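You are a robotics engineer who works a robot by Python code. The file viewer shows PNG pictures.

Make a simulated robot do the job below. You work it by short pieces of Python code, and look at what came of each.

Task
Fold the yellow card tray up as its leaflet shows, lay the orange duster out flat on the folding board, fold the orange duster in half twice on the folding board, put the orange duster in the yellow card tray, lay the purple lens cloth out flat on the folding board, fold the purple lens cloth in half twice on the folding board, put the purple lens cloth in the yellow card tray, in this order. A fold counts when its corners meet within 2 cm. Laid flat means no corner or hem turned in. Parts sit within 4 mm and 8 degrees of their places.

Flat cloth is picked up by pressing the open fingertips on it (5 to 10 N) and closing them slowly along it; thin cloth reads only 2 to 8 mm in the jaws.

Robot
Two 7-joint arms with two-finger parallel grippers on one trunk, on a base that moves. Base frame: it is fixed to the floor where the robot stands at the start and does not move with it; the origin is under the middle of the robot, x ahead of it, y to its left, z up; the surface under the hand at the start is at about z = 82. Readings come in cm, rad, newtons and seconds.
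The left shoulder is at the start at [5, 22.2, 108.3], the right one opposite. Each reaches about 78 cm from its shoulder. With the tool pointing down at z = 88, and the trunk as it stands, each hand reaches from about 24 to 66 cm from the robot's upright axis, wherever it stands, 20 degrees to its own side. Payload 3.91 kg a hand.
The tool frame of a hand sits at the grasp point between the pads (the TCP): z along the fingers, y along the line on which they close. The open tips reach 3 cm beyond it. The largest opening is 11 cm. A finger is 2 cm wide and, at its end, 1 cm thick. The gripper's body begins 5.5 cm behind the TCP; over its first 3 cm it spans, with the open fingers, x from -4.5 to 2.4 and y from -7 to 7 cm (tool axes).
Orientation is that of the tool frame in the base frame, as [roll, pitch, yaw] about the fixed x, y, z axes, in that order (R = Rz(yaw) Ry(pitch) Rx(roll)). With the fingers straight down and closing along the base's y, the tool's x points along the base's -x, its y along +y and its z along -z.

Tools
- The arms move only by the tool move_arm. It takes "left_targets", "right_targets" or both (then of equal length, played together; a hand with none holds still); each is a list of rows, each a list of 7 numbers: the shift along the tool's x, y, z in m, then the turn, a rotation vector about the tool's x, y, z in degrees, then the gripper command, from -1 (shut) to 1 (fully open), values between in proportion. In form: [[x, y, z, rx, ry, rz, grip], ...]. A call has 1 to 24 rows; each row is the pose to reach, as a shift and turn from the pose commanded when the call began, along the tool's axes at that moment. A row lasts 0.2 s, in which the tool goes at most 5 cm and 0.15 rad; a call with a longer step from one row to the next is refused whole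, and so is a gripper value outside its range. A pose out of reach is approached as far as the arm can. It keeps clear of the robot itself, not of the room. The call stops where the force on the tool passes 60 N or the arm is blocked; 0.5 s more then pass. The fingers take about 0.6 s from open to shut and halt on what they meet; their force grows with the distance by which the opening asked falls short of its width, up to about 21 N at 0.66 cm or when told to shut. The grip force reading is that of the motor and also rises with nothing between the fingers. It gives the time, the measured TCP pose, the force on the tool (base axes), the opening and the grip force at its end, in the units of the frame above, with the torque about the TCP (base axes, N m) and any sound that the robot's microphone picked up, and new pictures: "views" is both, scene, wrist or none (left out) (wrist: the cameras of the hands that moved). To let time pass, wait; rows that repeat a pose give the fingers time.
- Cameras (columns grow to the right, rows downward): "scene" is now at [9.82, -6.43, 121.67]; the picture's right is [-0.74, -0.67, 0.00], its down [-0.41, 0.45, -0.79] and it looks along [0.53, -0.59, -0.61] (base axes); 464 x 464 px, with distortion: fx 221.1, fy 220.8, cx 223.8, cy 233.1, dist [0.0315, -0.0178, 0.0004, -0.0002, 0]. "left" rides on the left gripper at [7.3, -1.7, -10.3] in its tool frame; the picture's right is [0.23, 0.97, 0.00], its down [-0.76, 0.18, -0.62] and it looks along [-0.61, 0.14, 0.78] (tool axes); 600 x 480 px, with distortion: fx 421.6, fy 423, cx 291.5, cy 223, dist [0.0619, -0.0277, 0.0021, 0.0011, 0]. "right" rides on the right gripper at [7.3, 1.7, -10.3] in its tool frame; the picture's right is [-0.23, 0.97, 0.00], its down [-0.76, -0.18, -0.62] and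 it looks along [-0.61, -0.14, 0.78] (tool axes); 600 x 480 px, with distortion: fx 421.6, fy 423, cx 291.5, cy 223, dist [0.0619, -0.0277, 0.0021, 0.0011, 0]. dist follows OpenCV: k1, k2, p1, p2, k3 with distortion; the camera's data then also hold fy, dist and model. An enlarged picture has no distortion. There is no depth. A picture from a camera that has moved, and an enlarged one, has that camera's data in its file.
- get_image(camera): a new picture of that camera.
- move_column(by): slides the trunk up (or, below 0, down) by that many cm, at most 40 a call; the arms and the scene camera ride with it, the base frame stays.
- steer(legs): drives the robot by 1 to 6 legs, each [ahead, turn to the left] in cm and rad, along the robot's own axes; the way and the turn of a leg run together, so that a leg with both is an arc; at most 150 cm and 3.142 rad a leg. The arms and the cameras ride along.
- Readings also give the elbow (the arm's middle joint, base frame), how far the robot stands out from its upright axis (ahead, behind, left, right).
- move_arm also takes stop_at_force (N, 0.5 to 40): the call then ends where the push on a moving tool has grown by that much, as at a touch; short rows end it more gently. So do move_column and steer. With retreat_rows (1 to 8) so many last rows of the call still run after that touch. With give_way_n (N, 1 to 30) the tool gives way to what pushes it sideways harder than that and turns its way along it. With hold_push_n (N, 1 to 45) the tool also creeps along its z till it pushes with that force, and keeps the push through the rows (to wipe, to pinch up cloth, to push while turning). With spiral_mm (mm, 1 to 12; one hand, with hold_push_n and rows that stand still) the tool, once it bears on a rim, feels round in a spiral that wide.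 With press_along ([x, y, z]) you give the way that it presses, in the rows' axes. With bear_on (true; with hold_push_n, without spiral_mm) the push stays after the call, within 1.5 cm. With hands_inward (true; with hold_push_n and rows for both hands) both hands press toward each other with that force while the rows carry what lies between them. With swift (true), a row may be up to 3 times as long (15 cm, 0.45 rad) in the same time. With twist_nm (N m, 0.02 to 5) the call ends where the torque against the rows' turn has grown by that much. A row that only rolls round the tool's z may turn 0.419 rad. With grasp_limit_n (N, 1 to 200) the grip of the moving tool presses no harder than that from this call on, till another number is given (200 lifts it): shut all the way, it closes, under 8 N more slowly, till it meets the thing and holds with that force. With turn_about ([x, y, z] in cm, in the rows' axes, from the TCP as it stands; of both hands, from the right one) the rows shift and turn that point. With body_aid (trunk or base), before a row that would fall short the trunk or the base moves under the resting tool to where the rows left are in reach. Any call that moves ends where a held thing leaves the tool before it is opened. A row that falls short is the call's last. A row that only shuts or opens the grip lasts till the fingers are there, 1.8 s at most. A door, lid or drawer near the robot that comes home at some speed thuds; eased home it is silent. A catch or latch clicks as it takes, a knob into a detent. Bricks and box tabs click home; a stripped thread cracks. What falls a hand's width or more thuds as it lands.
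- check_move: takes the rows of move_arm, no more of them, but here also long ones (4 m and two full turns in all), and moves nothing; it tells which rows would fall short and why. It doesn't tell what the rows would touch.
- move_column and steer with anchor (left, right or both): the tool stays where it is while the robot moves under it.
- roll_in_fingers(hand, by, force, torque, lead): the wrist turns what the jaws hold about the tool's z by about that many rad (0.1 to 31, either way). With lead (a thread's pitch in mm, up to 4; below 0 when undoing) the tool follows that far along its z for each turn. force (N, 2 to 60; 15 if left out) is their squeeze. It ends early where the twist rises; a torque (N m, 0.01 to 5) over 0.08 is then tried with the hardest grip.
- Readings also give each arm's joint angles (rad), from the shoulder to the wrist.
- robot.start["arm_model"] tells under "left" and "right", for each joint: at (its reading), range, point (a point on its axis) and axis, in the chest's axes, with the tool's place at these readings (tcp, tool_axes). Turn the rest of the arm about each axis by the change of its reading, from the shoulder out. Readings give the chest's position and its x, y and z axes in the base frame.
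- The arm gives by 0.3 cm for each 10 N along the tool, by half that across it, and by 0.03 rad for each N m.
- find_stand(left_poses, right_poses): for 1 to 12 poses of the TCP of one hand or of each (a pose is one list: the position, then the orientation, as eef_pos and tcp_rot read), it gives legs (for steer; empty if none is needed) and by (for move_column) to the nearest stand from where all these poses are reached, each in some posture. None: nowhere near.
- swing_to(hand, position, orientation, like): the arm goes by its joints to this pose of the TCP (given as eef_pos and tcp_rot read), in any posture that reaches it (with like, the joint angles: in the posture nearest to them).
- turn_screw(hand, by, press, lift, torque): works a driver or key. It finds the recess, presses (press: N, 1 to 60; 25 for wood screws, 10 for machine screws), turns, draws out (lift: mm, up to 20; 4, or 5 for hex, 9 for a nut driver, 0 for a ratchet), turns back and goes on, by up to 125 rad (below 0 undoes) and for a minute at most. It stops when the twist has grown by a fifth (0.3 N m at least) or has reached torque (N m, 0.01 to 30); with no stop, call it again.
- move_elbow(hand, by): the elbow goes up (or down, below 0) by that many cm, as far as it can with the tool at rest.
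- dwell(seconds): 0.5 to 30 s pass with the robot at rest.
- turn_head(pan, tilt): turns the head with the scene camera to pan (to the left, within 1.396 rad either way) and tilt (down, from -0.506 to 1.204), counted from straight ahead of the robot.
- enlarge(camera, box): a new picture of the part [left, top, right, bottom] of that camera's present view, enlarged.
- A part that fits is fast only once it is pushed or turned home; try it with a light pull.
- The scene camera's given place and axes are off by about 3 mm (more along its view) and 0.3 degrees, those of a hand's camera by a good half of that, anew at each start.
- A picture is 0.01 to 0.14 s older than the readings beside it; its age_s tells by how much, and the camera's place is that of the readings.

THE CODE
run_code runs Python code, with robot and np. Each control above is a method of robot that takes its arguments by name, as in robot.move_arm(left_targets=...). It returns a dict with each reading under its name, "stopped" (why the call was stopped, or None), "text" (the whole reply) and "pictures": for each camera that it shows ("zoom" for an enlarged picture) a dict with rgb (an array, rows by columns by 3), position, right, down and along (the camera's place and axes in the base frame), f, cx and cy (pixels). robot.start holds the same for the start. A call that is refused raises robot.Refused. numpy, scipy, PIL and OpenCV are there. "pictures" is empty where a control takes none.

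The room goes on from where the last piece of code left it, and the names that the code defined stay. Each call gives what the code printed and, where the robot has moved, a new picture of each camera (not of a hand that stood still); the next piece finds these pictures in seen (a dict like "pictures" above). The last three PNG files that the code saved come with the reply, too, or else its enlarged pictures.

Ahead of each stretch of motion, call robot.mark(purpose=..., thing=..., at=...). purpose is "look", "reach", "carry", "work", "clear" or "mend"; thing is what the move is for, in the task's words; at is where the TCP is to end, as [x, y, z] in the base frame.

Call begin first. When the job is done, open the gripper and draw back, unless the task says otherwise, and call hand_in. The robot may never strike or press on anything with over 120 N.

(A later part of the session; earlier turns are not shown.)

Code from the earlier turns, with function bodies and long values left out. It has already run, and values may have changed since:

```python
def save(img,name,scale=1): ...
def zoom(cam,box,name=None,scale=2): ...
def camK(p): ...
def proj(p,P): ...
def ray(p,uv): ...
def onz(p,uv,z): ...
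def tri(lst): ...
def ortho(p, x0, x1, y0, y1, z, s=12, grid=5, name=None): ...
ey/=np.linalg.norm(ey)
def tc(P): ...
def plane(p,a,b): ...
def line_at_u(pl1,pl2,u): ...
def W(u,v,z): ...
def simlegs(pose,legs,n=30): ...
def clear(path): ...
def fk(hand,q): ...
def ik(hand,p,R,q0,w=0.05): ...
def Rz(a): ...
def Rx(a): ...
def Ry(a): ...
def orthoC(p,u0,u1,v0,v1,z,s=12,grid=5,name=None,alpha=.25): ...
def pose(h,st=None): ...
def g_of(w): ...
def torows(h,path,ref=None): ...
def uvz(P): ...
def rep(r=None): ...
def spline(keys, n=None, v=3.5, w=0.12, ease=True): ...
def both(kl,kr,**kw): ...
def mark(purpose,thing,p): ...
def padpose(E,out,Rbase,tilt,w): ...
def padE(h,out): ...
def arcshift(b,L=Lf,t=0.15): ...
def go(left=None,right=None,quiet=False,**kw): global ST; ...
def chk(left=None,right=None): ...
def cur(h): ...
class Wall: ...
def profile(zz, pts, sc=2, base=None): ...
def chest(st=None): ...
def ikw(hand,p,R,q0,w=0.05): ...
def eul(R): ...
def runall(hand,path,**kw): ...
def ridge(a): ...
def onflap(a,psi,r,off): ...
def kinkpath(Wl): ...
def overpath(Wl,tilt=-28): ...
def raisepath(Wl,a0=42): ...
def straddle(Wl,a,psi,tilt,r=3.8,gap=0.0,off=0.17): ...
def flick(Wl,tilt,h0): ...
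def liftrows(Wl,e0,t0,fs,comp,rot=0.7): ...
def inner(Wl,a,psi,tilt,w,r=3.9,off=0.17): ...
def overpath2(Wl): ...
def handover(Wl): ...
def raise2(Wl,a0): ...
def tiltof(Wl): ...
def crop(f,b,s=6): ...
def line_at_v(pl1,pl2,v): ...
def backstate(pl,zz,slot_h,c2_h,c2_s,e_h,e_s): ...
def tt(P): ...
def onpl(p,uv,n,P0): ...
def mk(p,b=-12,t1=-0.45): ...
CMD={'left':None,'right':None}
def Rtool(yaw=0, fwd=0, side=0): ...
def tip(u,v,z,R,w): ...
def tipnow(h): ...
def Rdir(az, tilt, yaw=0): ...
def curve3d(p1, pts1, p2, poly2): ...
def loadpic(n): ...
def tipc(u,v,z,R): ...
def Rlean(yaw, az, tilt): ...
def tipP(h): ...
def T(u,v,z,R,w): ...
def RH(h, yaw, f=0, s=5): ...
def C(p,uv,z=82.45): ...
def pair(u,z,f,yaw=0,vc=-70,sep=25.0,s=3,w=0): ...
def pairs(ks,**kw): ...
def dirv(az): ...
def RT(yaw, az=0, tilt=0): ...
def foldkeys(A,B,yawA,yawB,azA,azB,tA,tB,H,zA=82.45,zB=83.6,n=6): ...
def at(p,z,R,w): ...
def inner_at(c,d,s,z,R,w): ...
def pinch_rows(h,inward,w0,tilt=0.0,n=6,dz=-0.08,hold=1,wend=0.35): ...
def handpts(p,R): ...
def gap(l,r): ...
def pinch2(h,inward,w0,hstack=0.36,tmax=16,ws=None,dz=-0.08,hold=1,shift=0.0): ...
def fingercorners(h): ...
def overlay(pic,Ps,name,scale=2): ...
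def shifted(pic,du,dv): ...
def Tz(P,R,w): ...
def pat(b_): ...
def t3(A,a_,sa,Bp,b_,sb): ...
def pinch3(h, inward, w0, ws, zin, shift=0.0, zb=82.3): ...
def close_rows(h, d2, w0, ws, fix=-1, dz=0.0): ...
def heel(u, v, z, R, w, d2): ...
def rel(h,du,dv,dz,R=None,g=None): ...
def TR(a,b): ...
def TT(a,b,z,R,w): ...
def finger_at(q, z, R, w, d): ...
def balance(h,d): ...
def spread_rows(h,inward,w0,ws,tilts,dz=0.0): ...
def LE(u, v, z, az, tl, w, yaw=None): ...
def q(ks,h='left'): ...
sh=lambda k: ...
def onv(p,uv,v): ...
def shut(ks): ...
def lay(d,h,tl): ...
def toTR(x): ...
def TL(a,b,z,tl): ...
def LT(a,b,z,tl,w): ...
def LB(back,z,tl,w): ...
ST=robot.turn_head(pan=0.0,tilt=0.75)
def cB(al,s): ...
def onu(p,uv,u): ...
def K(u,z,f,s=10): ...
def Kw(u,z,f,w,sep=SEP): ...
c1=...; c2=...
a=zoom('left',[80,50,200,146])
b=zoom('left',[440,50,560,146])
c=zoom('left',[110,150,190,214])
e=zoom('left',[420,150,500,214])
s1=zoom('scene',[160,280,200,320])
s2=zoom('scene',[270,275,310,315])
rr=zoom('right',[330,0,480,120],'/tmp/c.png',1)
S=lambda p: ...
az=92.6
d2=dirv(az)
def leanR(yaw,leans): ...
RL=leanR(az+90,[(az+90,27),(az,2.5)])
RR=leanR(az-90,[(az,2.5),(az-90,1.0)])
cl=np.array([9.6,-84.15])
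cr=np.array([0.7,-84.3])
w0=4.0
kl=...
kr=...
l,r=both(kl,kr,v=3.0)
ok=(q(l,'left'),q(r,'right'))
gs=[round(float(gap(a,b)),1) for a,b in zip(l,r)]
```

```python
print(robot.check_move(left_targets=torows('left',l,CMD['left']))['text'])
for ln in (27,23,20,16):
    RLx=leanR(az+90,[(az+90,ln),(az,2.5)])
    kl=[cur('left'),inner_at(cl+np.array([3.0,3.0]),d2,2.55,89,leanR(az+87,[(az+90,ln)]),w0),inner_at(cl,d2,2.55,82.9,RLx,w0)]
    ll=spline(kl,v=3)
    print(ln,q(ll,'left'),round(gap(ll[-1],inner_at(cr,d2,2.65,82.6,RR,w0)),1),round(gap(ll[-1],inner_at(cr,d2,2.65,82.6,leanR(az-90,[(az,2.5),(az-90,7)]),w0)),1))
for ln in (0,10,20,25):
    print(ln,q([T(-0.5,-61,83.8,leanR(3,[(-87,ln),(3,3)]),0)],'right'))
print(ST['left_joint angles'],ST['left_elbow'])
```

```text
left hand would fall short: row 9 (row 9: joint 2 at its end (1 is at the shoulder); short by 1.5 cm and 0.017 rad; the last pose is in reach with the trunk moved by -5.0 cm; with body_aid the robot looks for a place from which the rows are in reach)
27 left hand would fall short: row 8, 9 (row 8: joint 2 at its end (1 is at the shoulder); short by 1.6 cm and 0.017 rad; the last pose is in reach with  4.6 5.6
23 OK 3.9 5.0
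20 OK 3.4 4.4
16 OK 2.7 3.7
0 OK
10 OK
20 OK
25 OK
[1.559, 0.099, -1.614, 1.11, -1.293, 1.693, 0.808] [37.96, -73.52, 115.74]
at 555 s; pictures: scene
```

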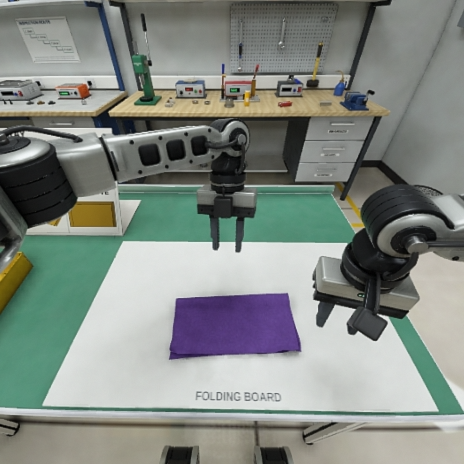

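```python
def q2(l,r):
    t=robot.check_move(left_targets=torows('left',l,CMD['left']),right_targets=torows('right',r,CMD['right']))['text']
    return 'OK' if ('fall short' not in t and 'every row' in t) else t[:400]
RL=leanR(az+90,[(az+90,21),(az,2.5)]); RR=leanR(az-90,[(az,2.5),(az-90,2.0)])
cl=np.array([9.7,-84.15]); cr=np.array([0.7,-84.3]); w0=4.0
kl=[cur('left'),inner_at(cl+np.array([3.0,3.0]),d2,2.55,89,leanR(az+87,[(az+90,20)]),w0),inner_at(cl+np.array([0.3,0]),d2,2.55,85.0,RL,w0)]
kr=[cur('right'),inner_at(cr+np.array([-0.3,-1.2]),d2,2.65,88,leanR(az-94,[(az-90,1)]),w0),inner_at(cr,d2,2.65,84.6,RR,w0)]
l,r=both(kl,kr,v=3.0)
ok=q2(l,r); gs=[round(float(gap(a,b)),1) for a,b in zip(l,r)]; print(len(l),ok,gs)
print(q2(l+[inner_at(cl,d2,2.55,82.8,RL,w0)],r+[inner_at(cr,d2,2.65,82.5,RR,w0)]))
if ok=='OK' and min(gs)>3:
    mark('reach','right end of the purple lens cloth',l[-1][0])
    go(l,r)
    pl=robot.get_image(camera='left')['pictures']['left']; pr=robot.get_image(camera='right')['pictures']['right']
    oa=orthoC(pl,5,14,-88,-78,82.7,s=60,grid=1); ob=orthoC(pr,-3,6,-88,-78,82.5,s=60,grid=1)
    save(np.hstack([oa,ob]),'/tmp/o.png')
```

```text
9 OK [10.6, 10.2, 9.5, 8.4, 7.3, 6.7, 5.8, 5.0, 4.2]
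OK
t 557.1 stopped None
  left uvz [ 11.07 -83.58  87.5 ] rot [ -32.2    2.7 -174.9] F [0.7 0.8 1.2] T [0.01 0.   0.01] open 4.01 gf 0.1
  right uvz [  0.6  -83.84  87.13] rot [ 2.5 -1.5  2.9] F [-0.4 -0.2  0.6] T [0.03 0.01 0.  ] open 3.97 gf 0.1
   ["left joints allow a turn about the tool's z of: [4.014, -1.92]", "right joints allow a turn about the tool's z of: [5.061, -1.396]"]
at 557 s; pictures: scene, right, left, o.png
```

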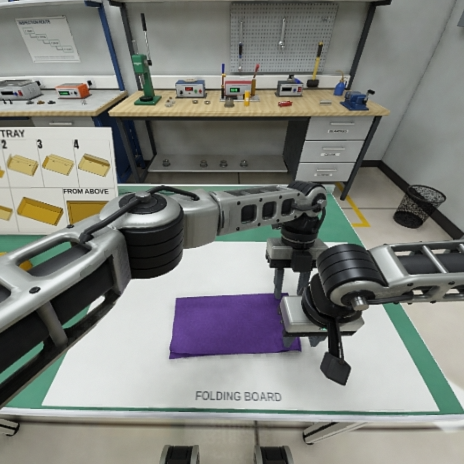

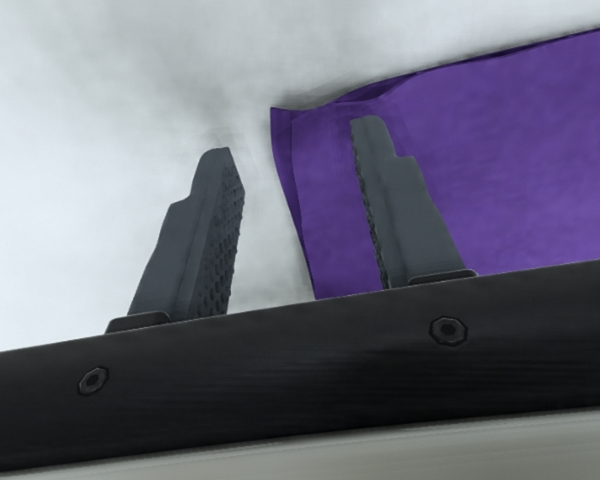

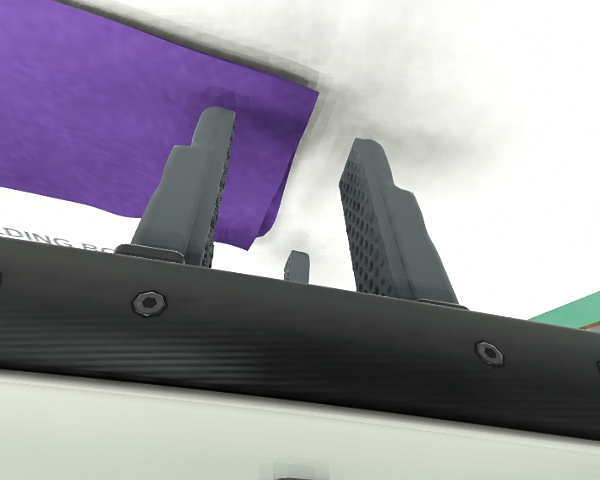

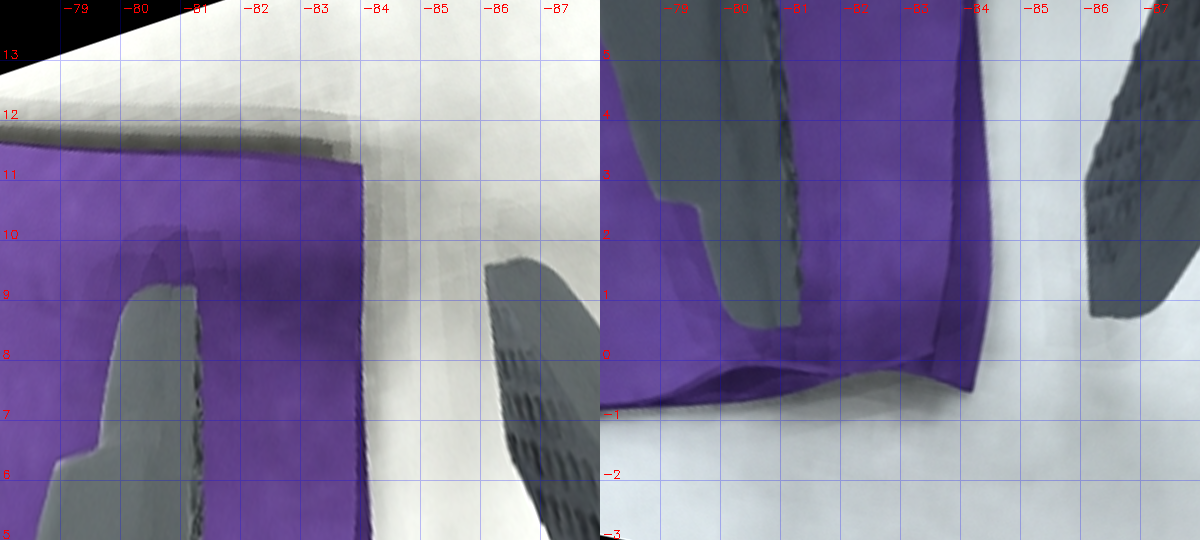

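```python
cl=np.array([9.8,-84.0]); cr=np.array([0.75,-84.3])
l=[inner_at(cl,d2,2.55,z,RL,w0) for z in (84.1,83.45,83.15)]
r=[inner_at(cr,d2,2.65,z,RR,w0) for z in (83.7,83.1,82.9)]
mark('reach','right end of the purple lens cloth',l[-1][0])
go(l,r)
go([cur('left')]*3,[cur('right')]*3,hold_push_n=6)
print(balance('left',d2),balance('right',d2),tipnow('left'),tipnow('right'))
a=zoom('left',[150,30,430,254]); b=zoom('right',[150,30,430,254])
save(np.hstack([a['rgb'],b['rgb']]),'/tmp/a.png',1.2)
```

```text
t 558.1 stopped None
  left uvz [ 10.79 -83.46  85.54] rot [ -32.2    2.7 -174.9] F [-0.6 -0.5 -0.1] T [-0.04 -0.03  0.01] open 4.01 gf 0.1
  right uvz [  0.67 -83.65  85.44] rot [ 2.5 -1.5  2.9] F [-0.1 -0.2  2.5] T [ 0.    0.   -0.01] open 3.99 gf 0.0
   ["left joints allow a turn about the tool's z of: [4.014, -1.92]", "right joints allow a turn about the tool's z of: [5.061, -1.396]"]
t 558.9 stopped None
  left uvz [ 10.7  -83.46  85.58] rot [ -31.8    3.  -174.9] F [ 1.4 -0.7  7.4] T [ 0.08 -0.    0.  ] open 4.01 gf 0.2
  right uvz [  0.67 -83.64  85.42] rot [ 2.6 -1.7  2.9] F [ 0.9 -0.8  5.2] T [ 0.06 -0.03  0.03] open 3.98 gf 0.0
   ["left joints allow a turn about the tool's z of: [4.014, -1.92]", "right joints allow a turn about the tool's z of: [5.061, -1.396]"]
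(1.42, 0.48) (1.58, -0.08) [  9.64 -83.38  82.77] [  0.75 -83.5   82.42]
at 559 s; pictures: scene, right, left, a.png
```

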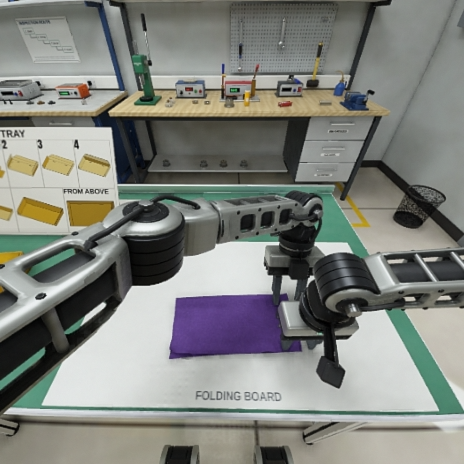

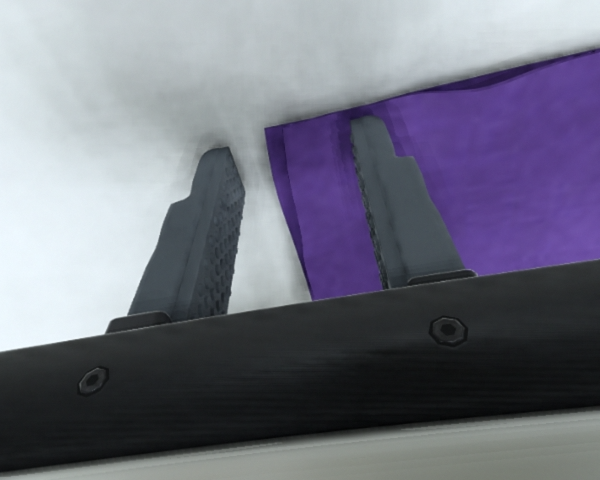

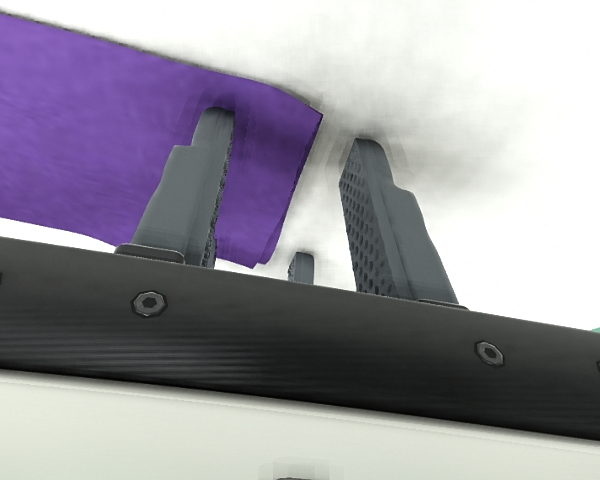

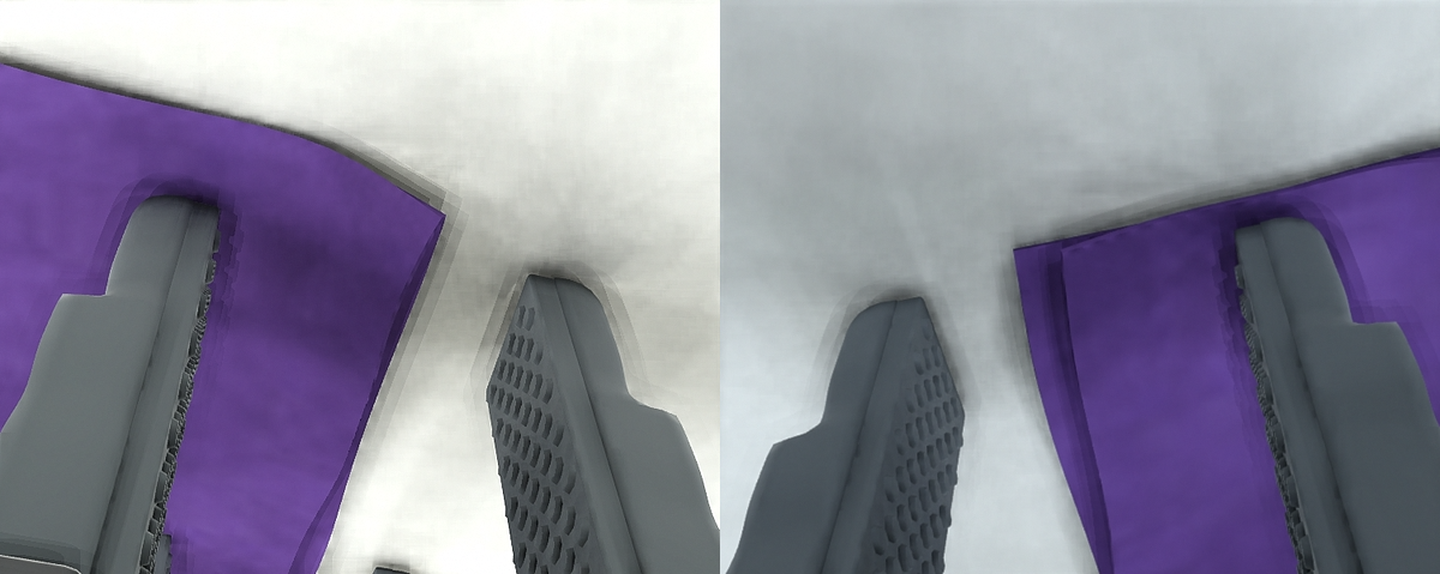

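```python
ws=[3.45,2.9,2.4,1.9,1.4,0.9,0.45]; tl=[0.45,0.95,1.5,2.1,2.6,2.8,2.8]
l=spread_rows('left',d2,4.0,ws,tl); r=spread_rows('right',d2,3.98,ws,tl)
l=l[:-1]+shut([l[-1]]*2); r=r[:-1]+shut([r[-1]]*2)
ok=q2(l,r); print(ok)
if ok=='OK':
    go(l,r,grasp_limit_n=200)
    a=zoom('left',[180,40,420,232]); b=zoom('right',[180,40,420,232])
    save(np.hstack([a['rgb'],b['rgb']]),'/tmp/a.png',1.2)
    print(tipnow('left'),tipnow('right'))
```

```text
OK
t 560.8 stopped None
  left uvz [ 10.62 -81.87  85.62] rot [ -32.4    7.  -174. ] F [-1.  -1.7  7.1] T [0.01 0.04 0.03] open 0.32 gf 20.6
  right uvz [  0.75 -82.12  85.66] rot [ 5.4 -1.9  2.8] F [ 1.7 -0.   6.5] T [-0.01  0.02  0.02] open 0.33 gf 4.5
   ["left joints allow a turn about the tool's z of: [4.014, -1.92]", "right joints allow a turn about the tool's z of: [5.061, -1.396]"]
[  9.54 -81.66  82.83] [  0.84 -81.84  82.68]
at 561 s; pictures: scene, right, left, a.png
```

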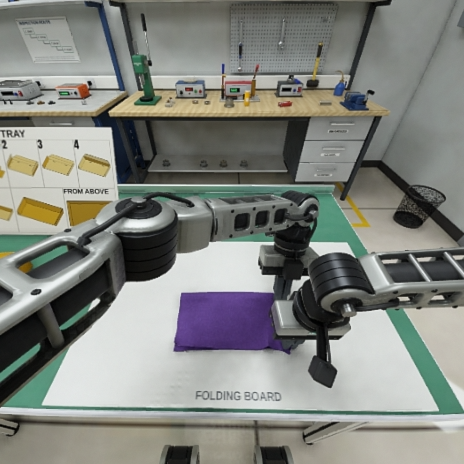

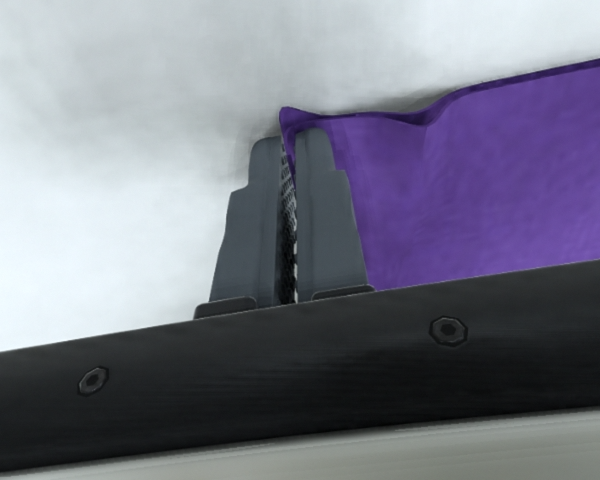

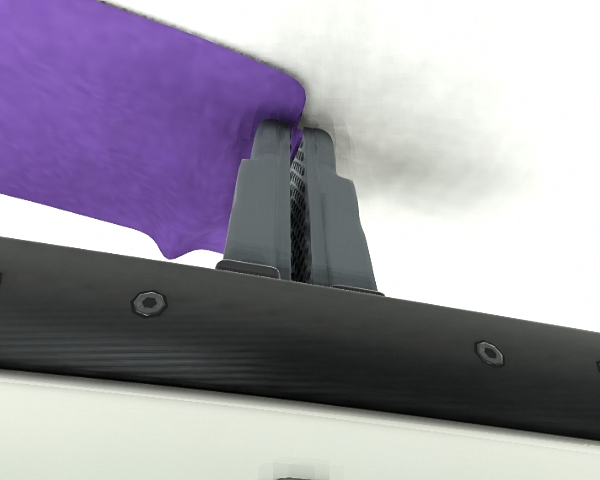

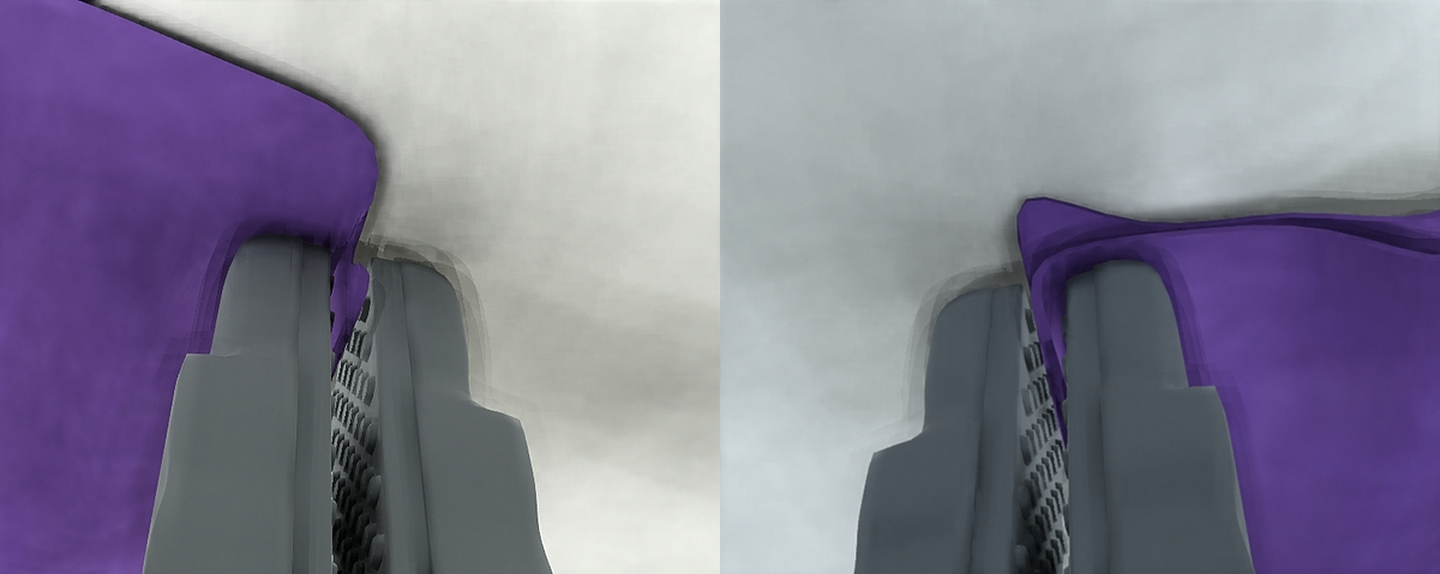

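```python
zz=zoom('scene',[150,260,330,380],None)
orthoC(shifted(zz,0,0.42),-6,16,-90,-54,82.5,s=30,name='/tmp/o.png')
c1=zoom('scene',[160,325,200,365]); s1=zoom('scene',[160,275,200,315])
save(np.hstack([c1['rgb'],s1['rgb']]),'/tmp/a.png',1.4)
print(robot.get_image(camera='right').get('right_finger_force'))
```

```text
None
at 561 s; pictures: o.png, a.png
```

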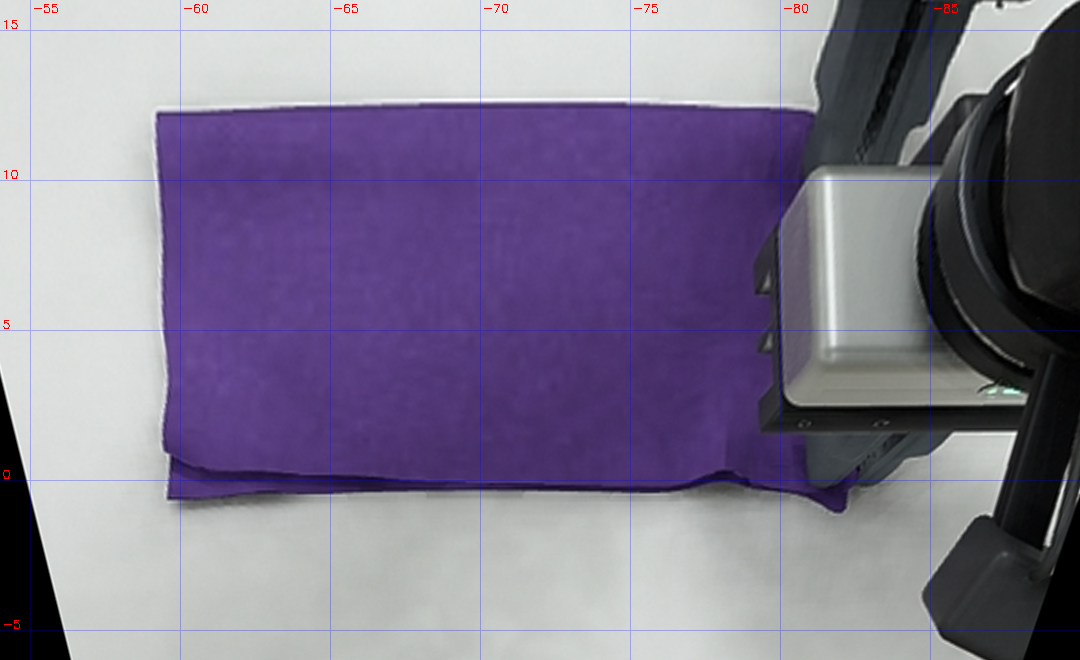

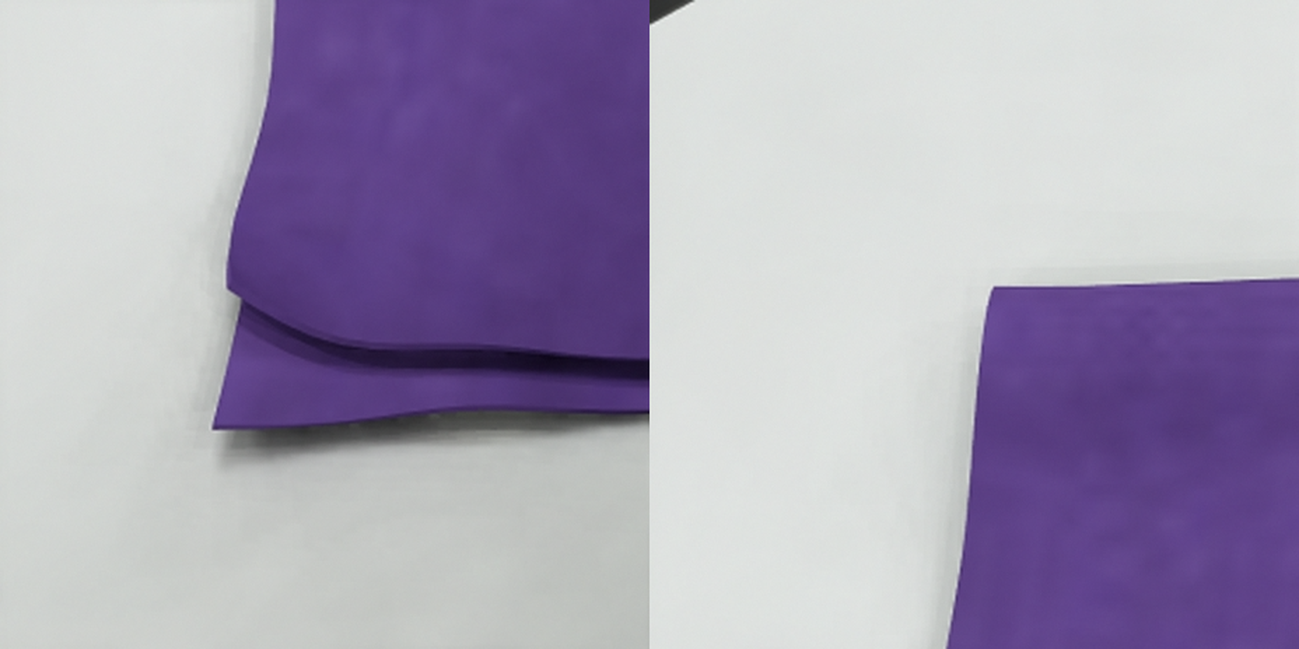

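```python
Al=tipnow('left'); Ar=tipnow('right')
Bl=np.array([9.65,-61.7]); Br=np.array([0.95,-61.9])
def F2(t,zB=84.9,H=8.0):
    s=(1-np.cos(np.pi*t))/2; s=0.75*s+0.25*t
    yaw=2.6*(1-t)+0*t; lv=5.3*(1-t)-22*t
    out=[]
    for A,B,y0,lu in ((Al,Bl,180,21),(Ar,Br,0,2)):
        p=A[:2]+(B-A[:2])*s; z=A[2]+0.1+(zB-A[2]-0.1)*t+H*np.sin(np.pi*t)
        out.append(at(p,z,leanR(y0+yaw,[(y0+yaw,lu),(90+yaw,lv)]),0))
    return out
ks=[F2(t) for t in np.linspace(0,1,9)[1:]]
l,r=pairs(ks,v=2.2); l,r=shut(l),shut(r)
ok=q2(l,r); gs=[round(float(gap(a,b)),1) for a,b in zip(l,r)]; print(len(l),ok,gs)
if ok=='OK' and min(gs)>3:
    mark('work','fold the purple lens cloth in half again',l[-1][0])
    go(l,r,grasp_limit_n=200)
    pl=robot.get_image(camera='left')['pictures']['left']; pr=robot.get_image(camera='right')['pictures']['right']
    oa=orthoC(pl,5,15,-68,-56,82.9,s=50,grid=1); ob=orthoC(pr,-4,6,-68,-56,82.6,s=50,grid=1)
    save(np.hstack([oa,ob]),'/tmp/o.png')
    zz=zoom('scene',[150,270,270,380],'/tmp/z.png',2)
    print(tipnow('left'),tipnow('right'))
```

```text
17 OK [3.6, 3.6, 3.6, 3.6, 3.6, 3.5, 3.5, 3.5, 3.5, 3.5, 3.4, 3.4, 3.4, 3.3, 3.3, 3.3, 3.3]
t 564.7 stopped None
  left uvz [ 10.49 -60.43  87.26] rot [ -32.7  -34.  -173. ] F [-0.4  0.1 -1.1] T [ 0.02 -0.03  0.  ] open 0.32 gf 20.7
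  right uvz [  0.83 -60.84  87.54] rot [-21.9  -1.9  -0. ] F [ 0.2  1.2 -0.1] T [0.   0.   0.01] open 0.34 gf 4.7
   ["left joints allow a turn about the tool's z of: [3.84, -2.618]", "right joints allow a turn about the tool's z of: [4.363, -1.571]"]
[  9.44 -61.53  84.68] [  0.93 -61.96  84.76]
at 565 s; pictures: scene, right, left, o.png, z.png
```

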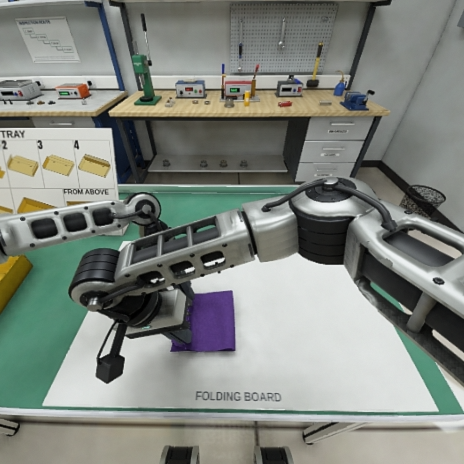

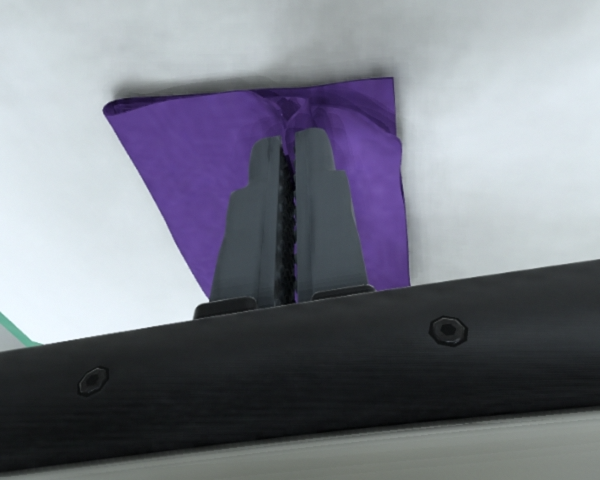

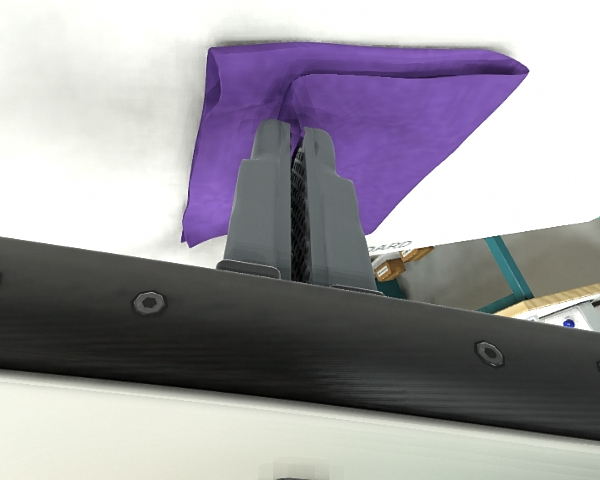

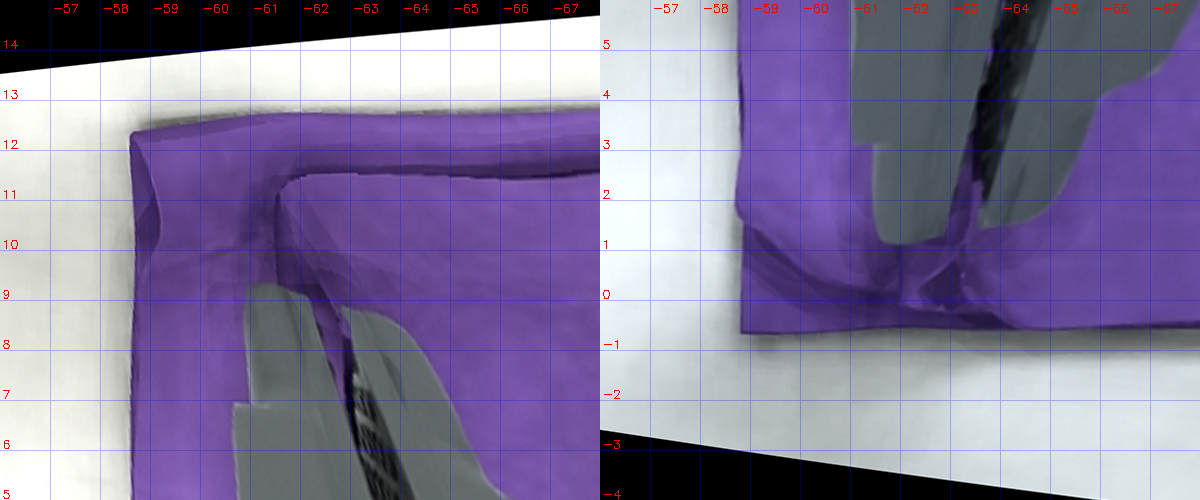

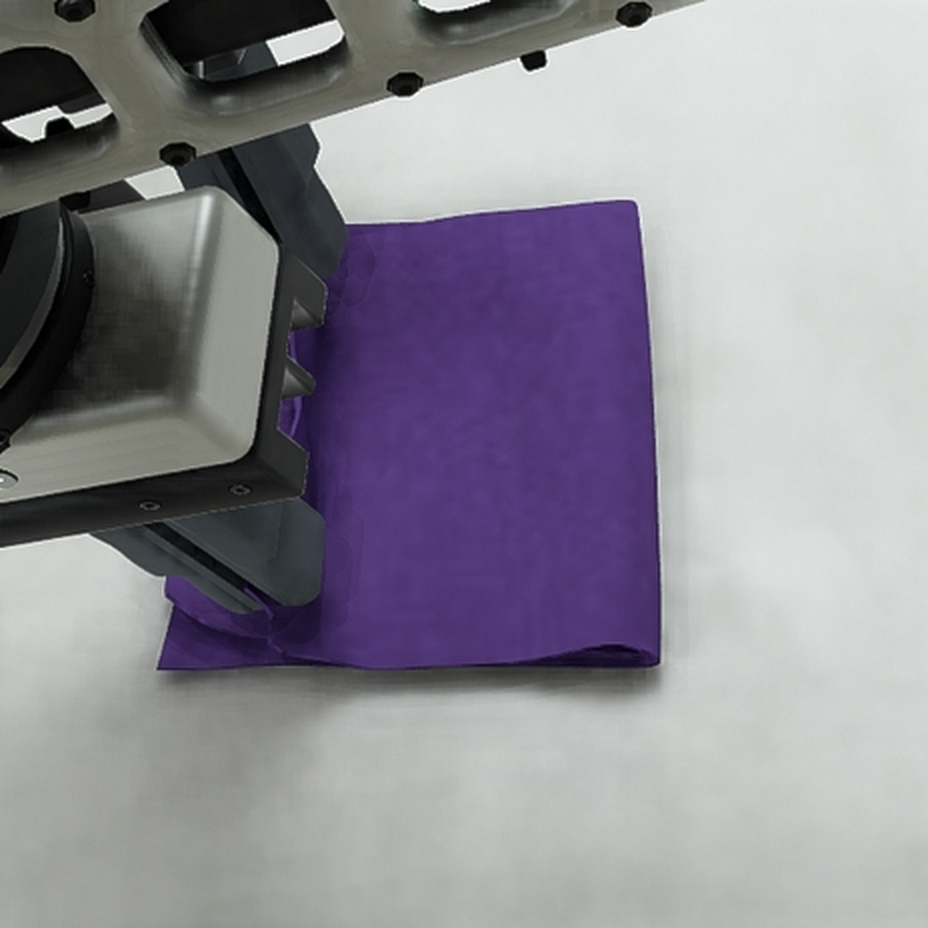

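```python
a=zoom('left',[180,30,380,190]); b=zoom('right',[220,50,420,210])
save(np.hstack([a['rgb'],b['rgb']]),'/tmp/a.png',1.3)
c1=zoom('scene',[165,325,201,361],'/tmp/b.png',1.8)
orthoC(shifted(zz,0,0.42),-4,16,-76,-56,82.9,s=40,name='/tmp/o.png');
```

```text
at 565 s; pictures: a.png, b.png, o.png
```

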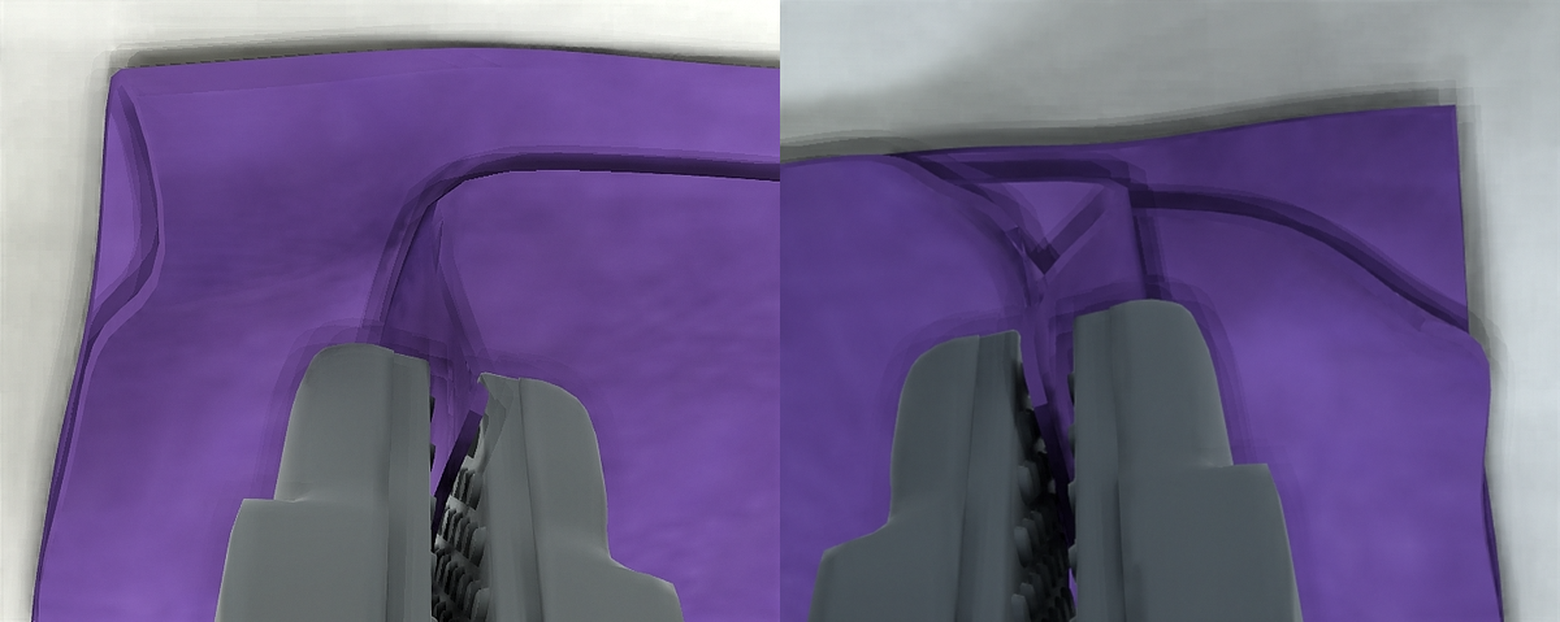

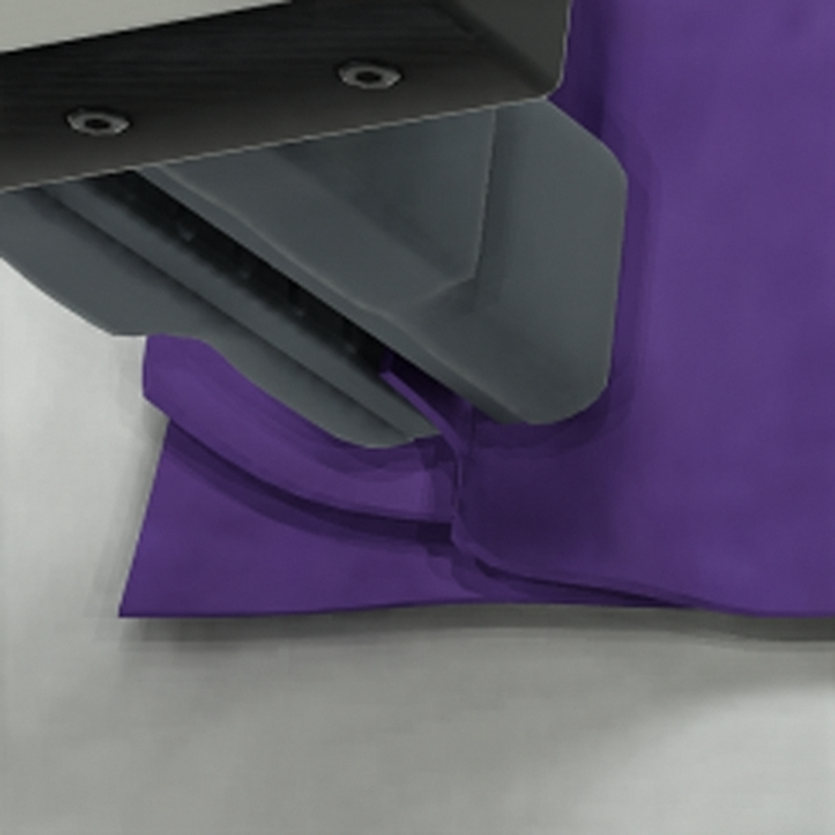

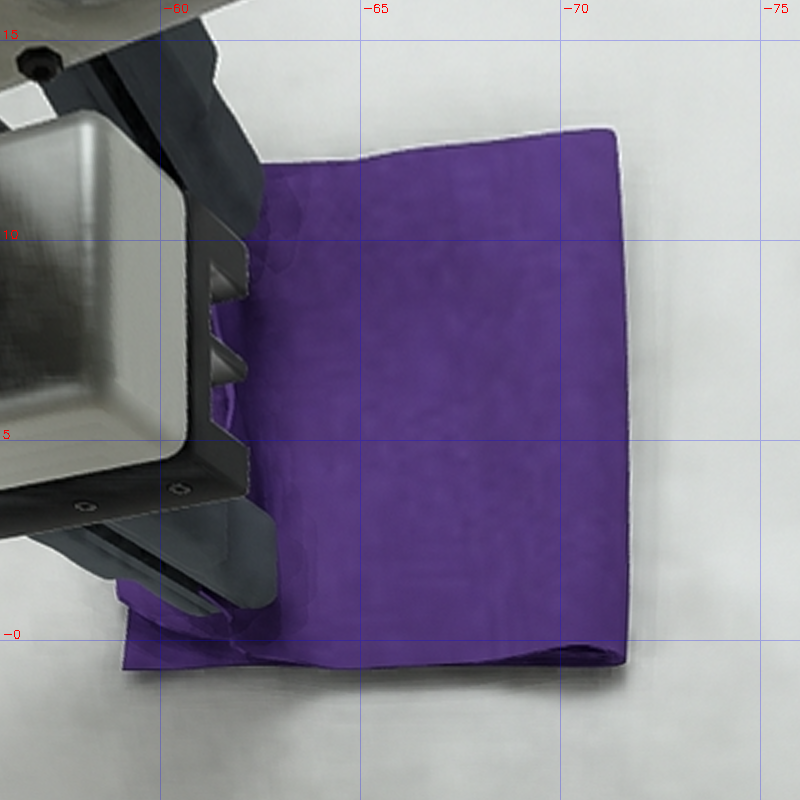

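```python
def UP(u,v,z,y0,lu,lv,w):
    R=leanR(y0,[(y0,lu),(90,lv)]); p,R,g=T(u,v,z,R,w); y=R[:,1]*np.sign(R[:,1]@ey)
    return (p+y*w/2,R,g)
def UP2(dv,z,lv,w): return UP(9.8,-61.35+dv,z+0.3,180,21,lv,w),UP(0.9,-61.6+dv,z,0,2,lv,w)
k0=[UP2(-0.15,84.5,-22,0.3),UP2(0.1,84.1,-22,0.3)]
l0=shut([k[0] for k in k0]); r0=shut([k[1] for k in k0])
k1=[UP2(0.1,84.1,-18,1.0),UP2(0.15,84.05,-12,2.0),UP2(0.3,83.95,-6,3.0),UP2(0.65,83.8,-1,3.6),UP2(1.1,83.6,3,3.8),UP2(1.5,83.35,5,3.8),UP2(1.7,83.1,6,3.8)]
l1=[k[0] for k in k1]; r1=[k[1] for k in k1]
ok=q2(l0+l1,r0+r1); gs=[round(float(gap(a,b)),1) for a,b in zip(l0+l1,r0+r1)]; print(ok,gs)
if ok=='OK' and min(gs)>3:
    mark('work','fold the purple lens cloth in half again',l1[-1][0])
    go(l0+l1,r0+r1,grasp_limit_n=200)
    a=zoom('left',[130,30,450,286]); b=zoom('right',[150,30,470,286])
    save(np.hstack([a['rgb'],b['rgb']]),'/tmp/a.png',1.3)
    print(tipnow('left'),tipnow('right'))
```

```text
OK [3.5, 3.5, 3.5, 3.6, 3.7, 3.8, 3.8, 3.8, 3.8]
t 567.0 stopped None
  left uvz [ 10.85 -58.04  86.09] rot [ -33.3    9.1 -176.1] F [ 0.2 -0.5  0.5] T [-0.02  0.01  0.  ] open 3.79 gf 0.1
  right uvz [  0.81 -58.48  86.09] rot [ 5.6 -2.   0. ] F [-0.6 -0.4  1.3] T [-0.11  0.03  0.05] open 3.87 gf 0.2
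   ["left joints allow a turn about the tool's z of: [4.014, -1.92]", "right joints allow a turn about the tool's z of: [4.887, -1.745]"]
[  9.76 -57.75  83.31] [  0.92 -58.19  83.11]
at 567 s; pictures: scene, right, left, a.png
```

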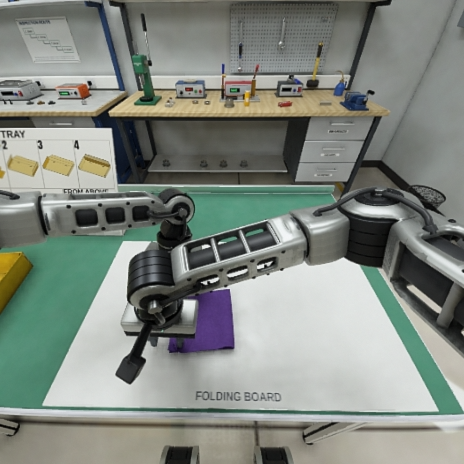

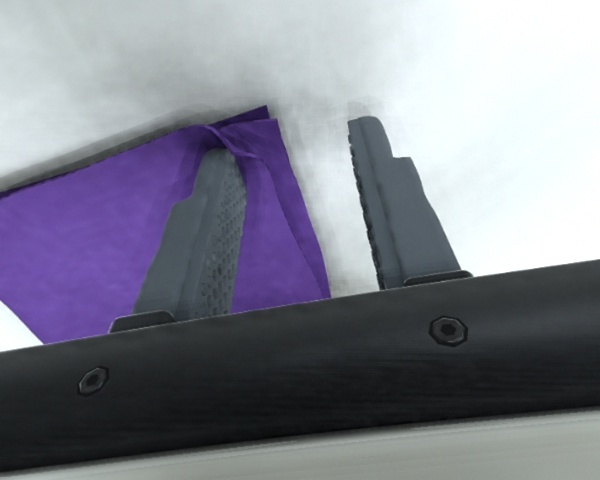

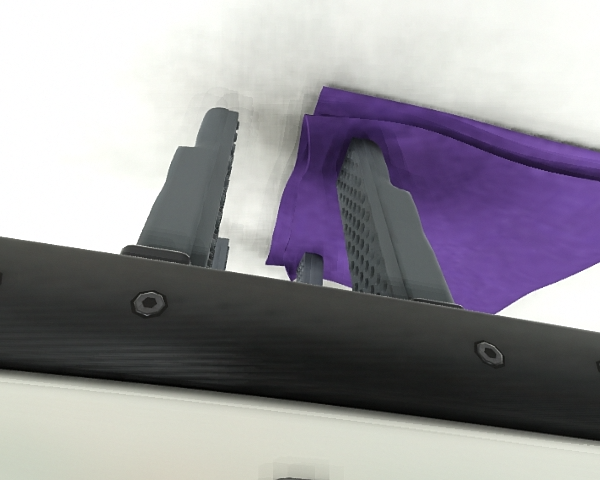

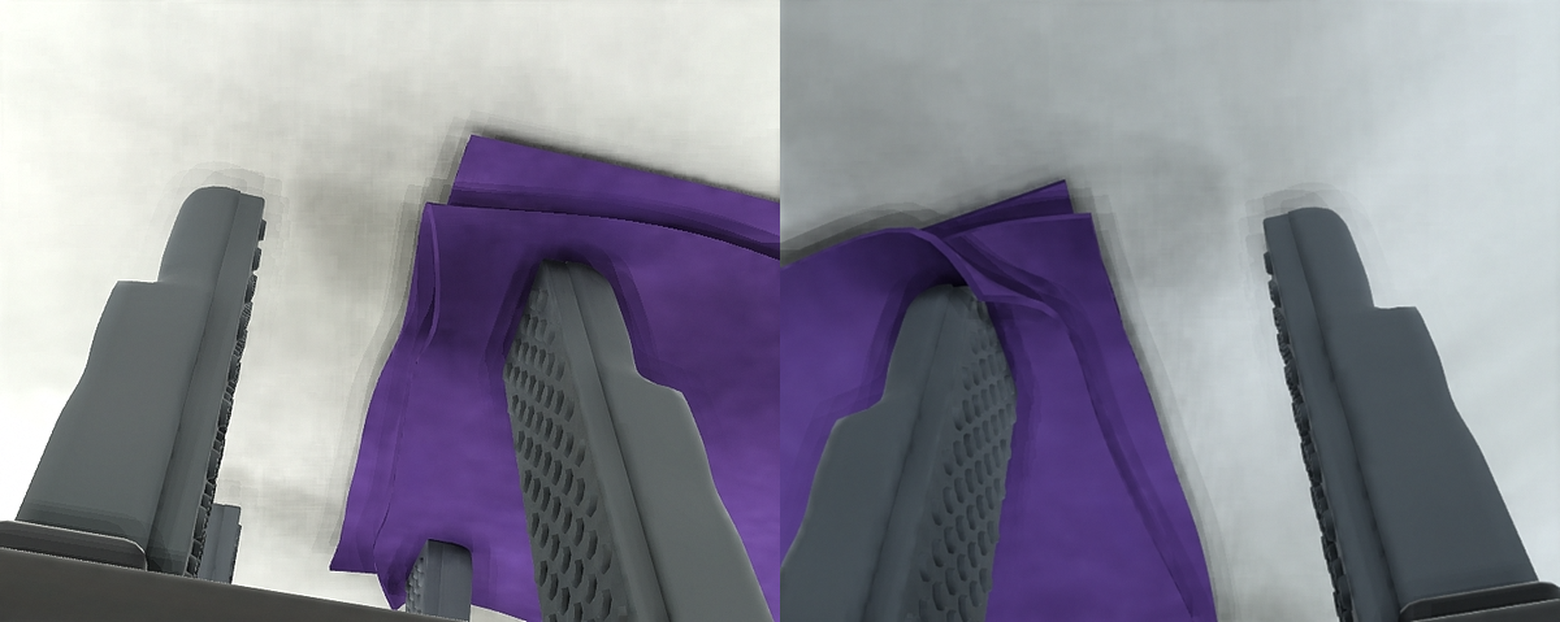

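```python
b=zoom('right',[190,85,310,181],'/tmp/a.png',1.5)
c1=zoom('scene',[160,330,196,366],'/tmp/b.png',1.8)
pr=robot.get_image(camera='right')['pictures']['right']
orthoC(pr,-3,5,-64,-56,82.8,s=90,grid=1,name='/tmp/o.png');
```

```text
at 567 s; pictures: a.png, b.png, o.png
```

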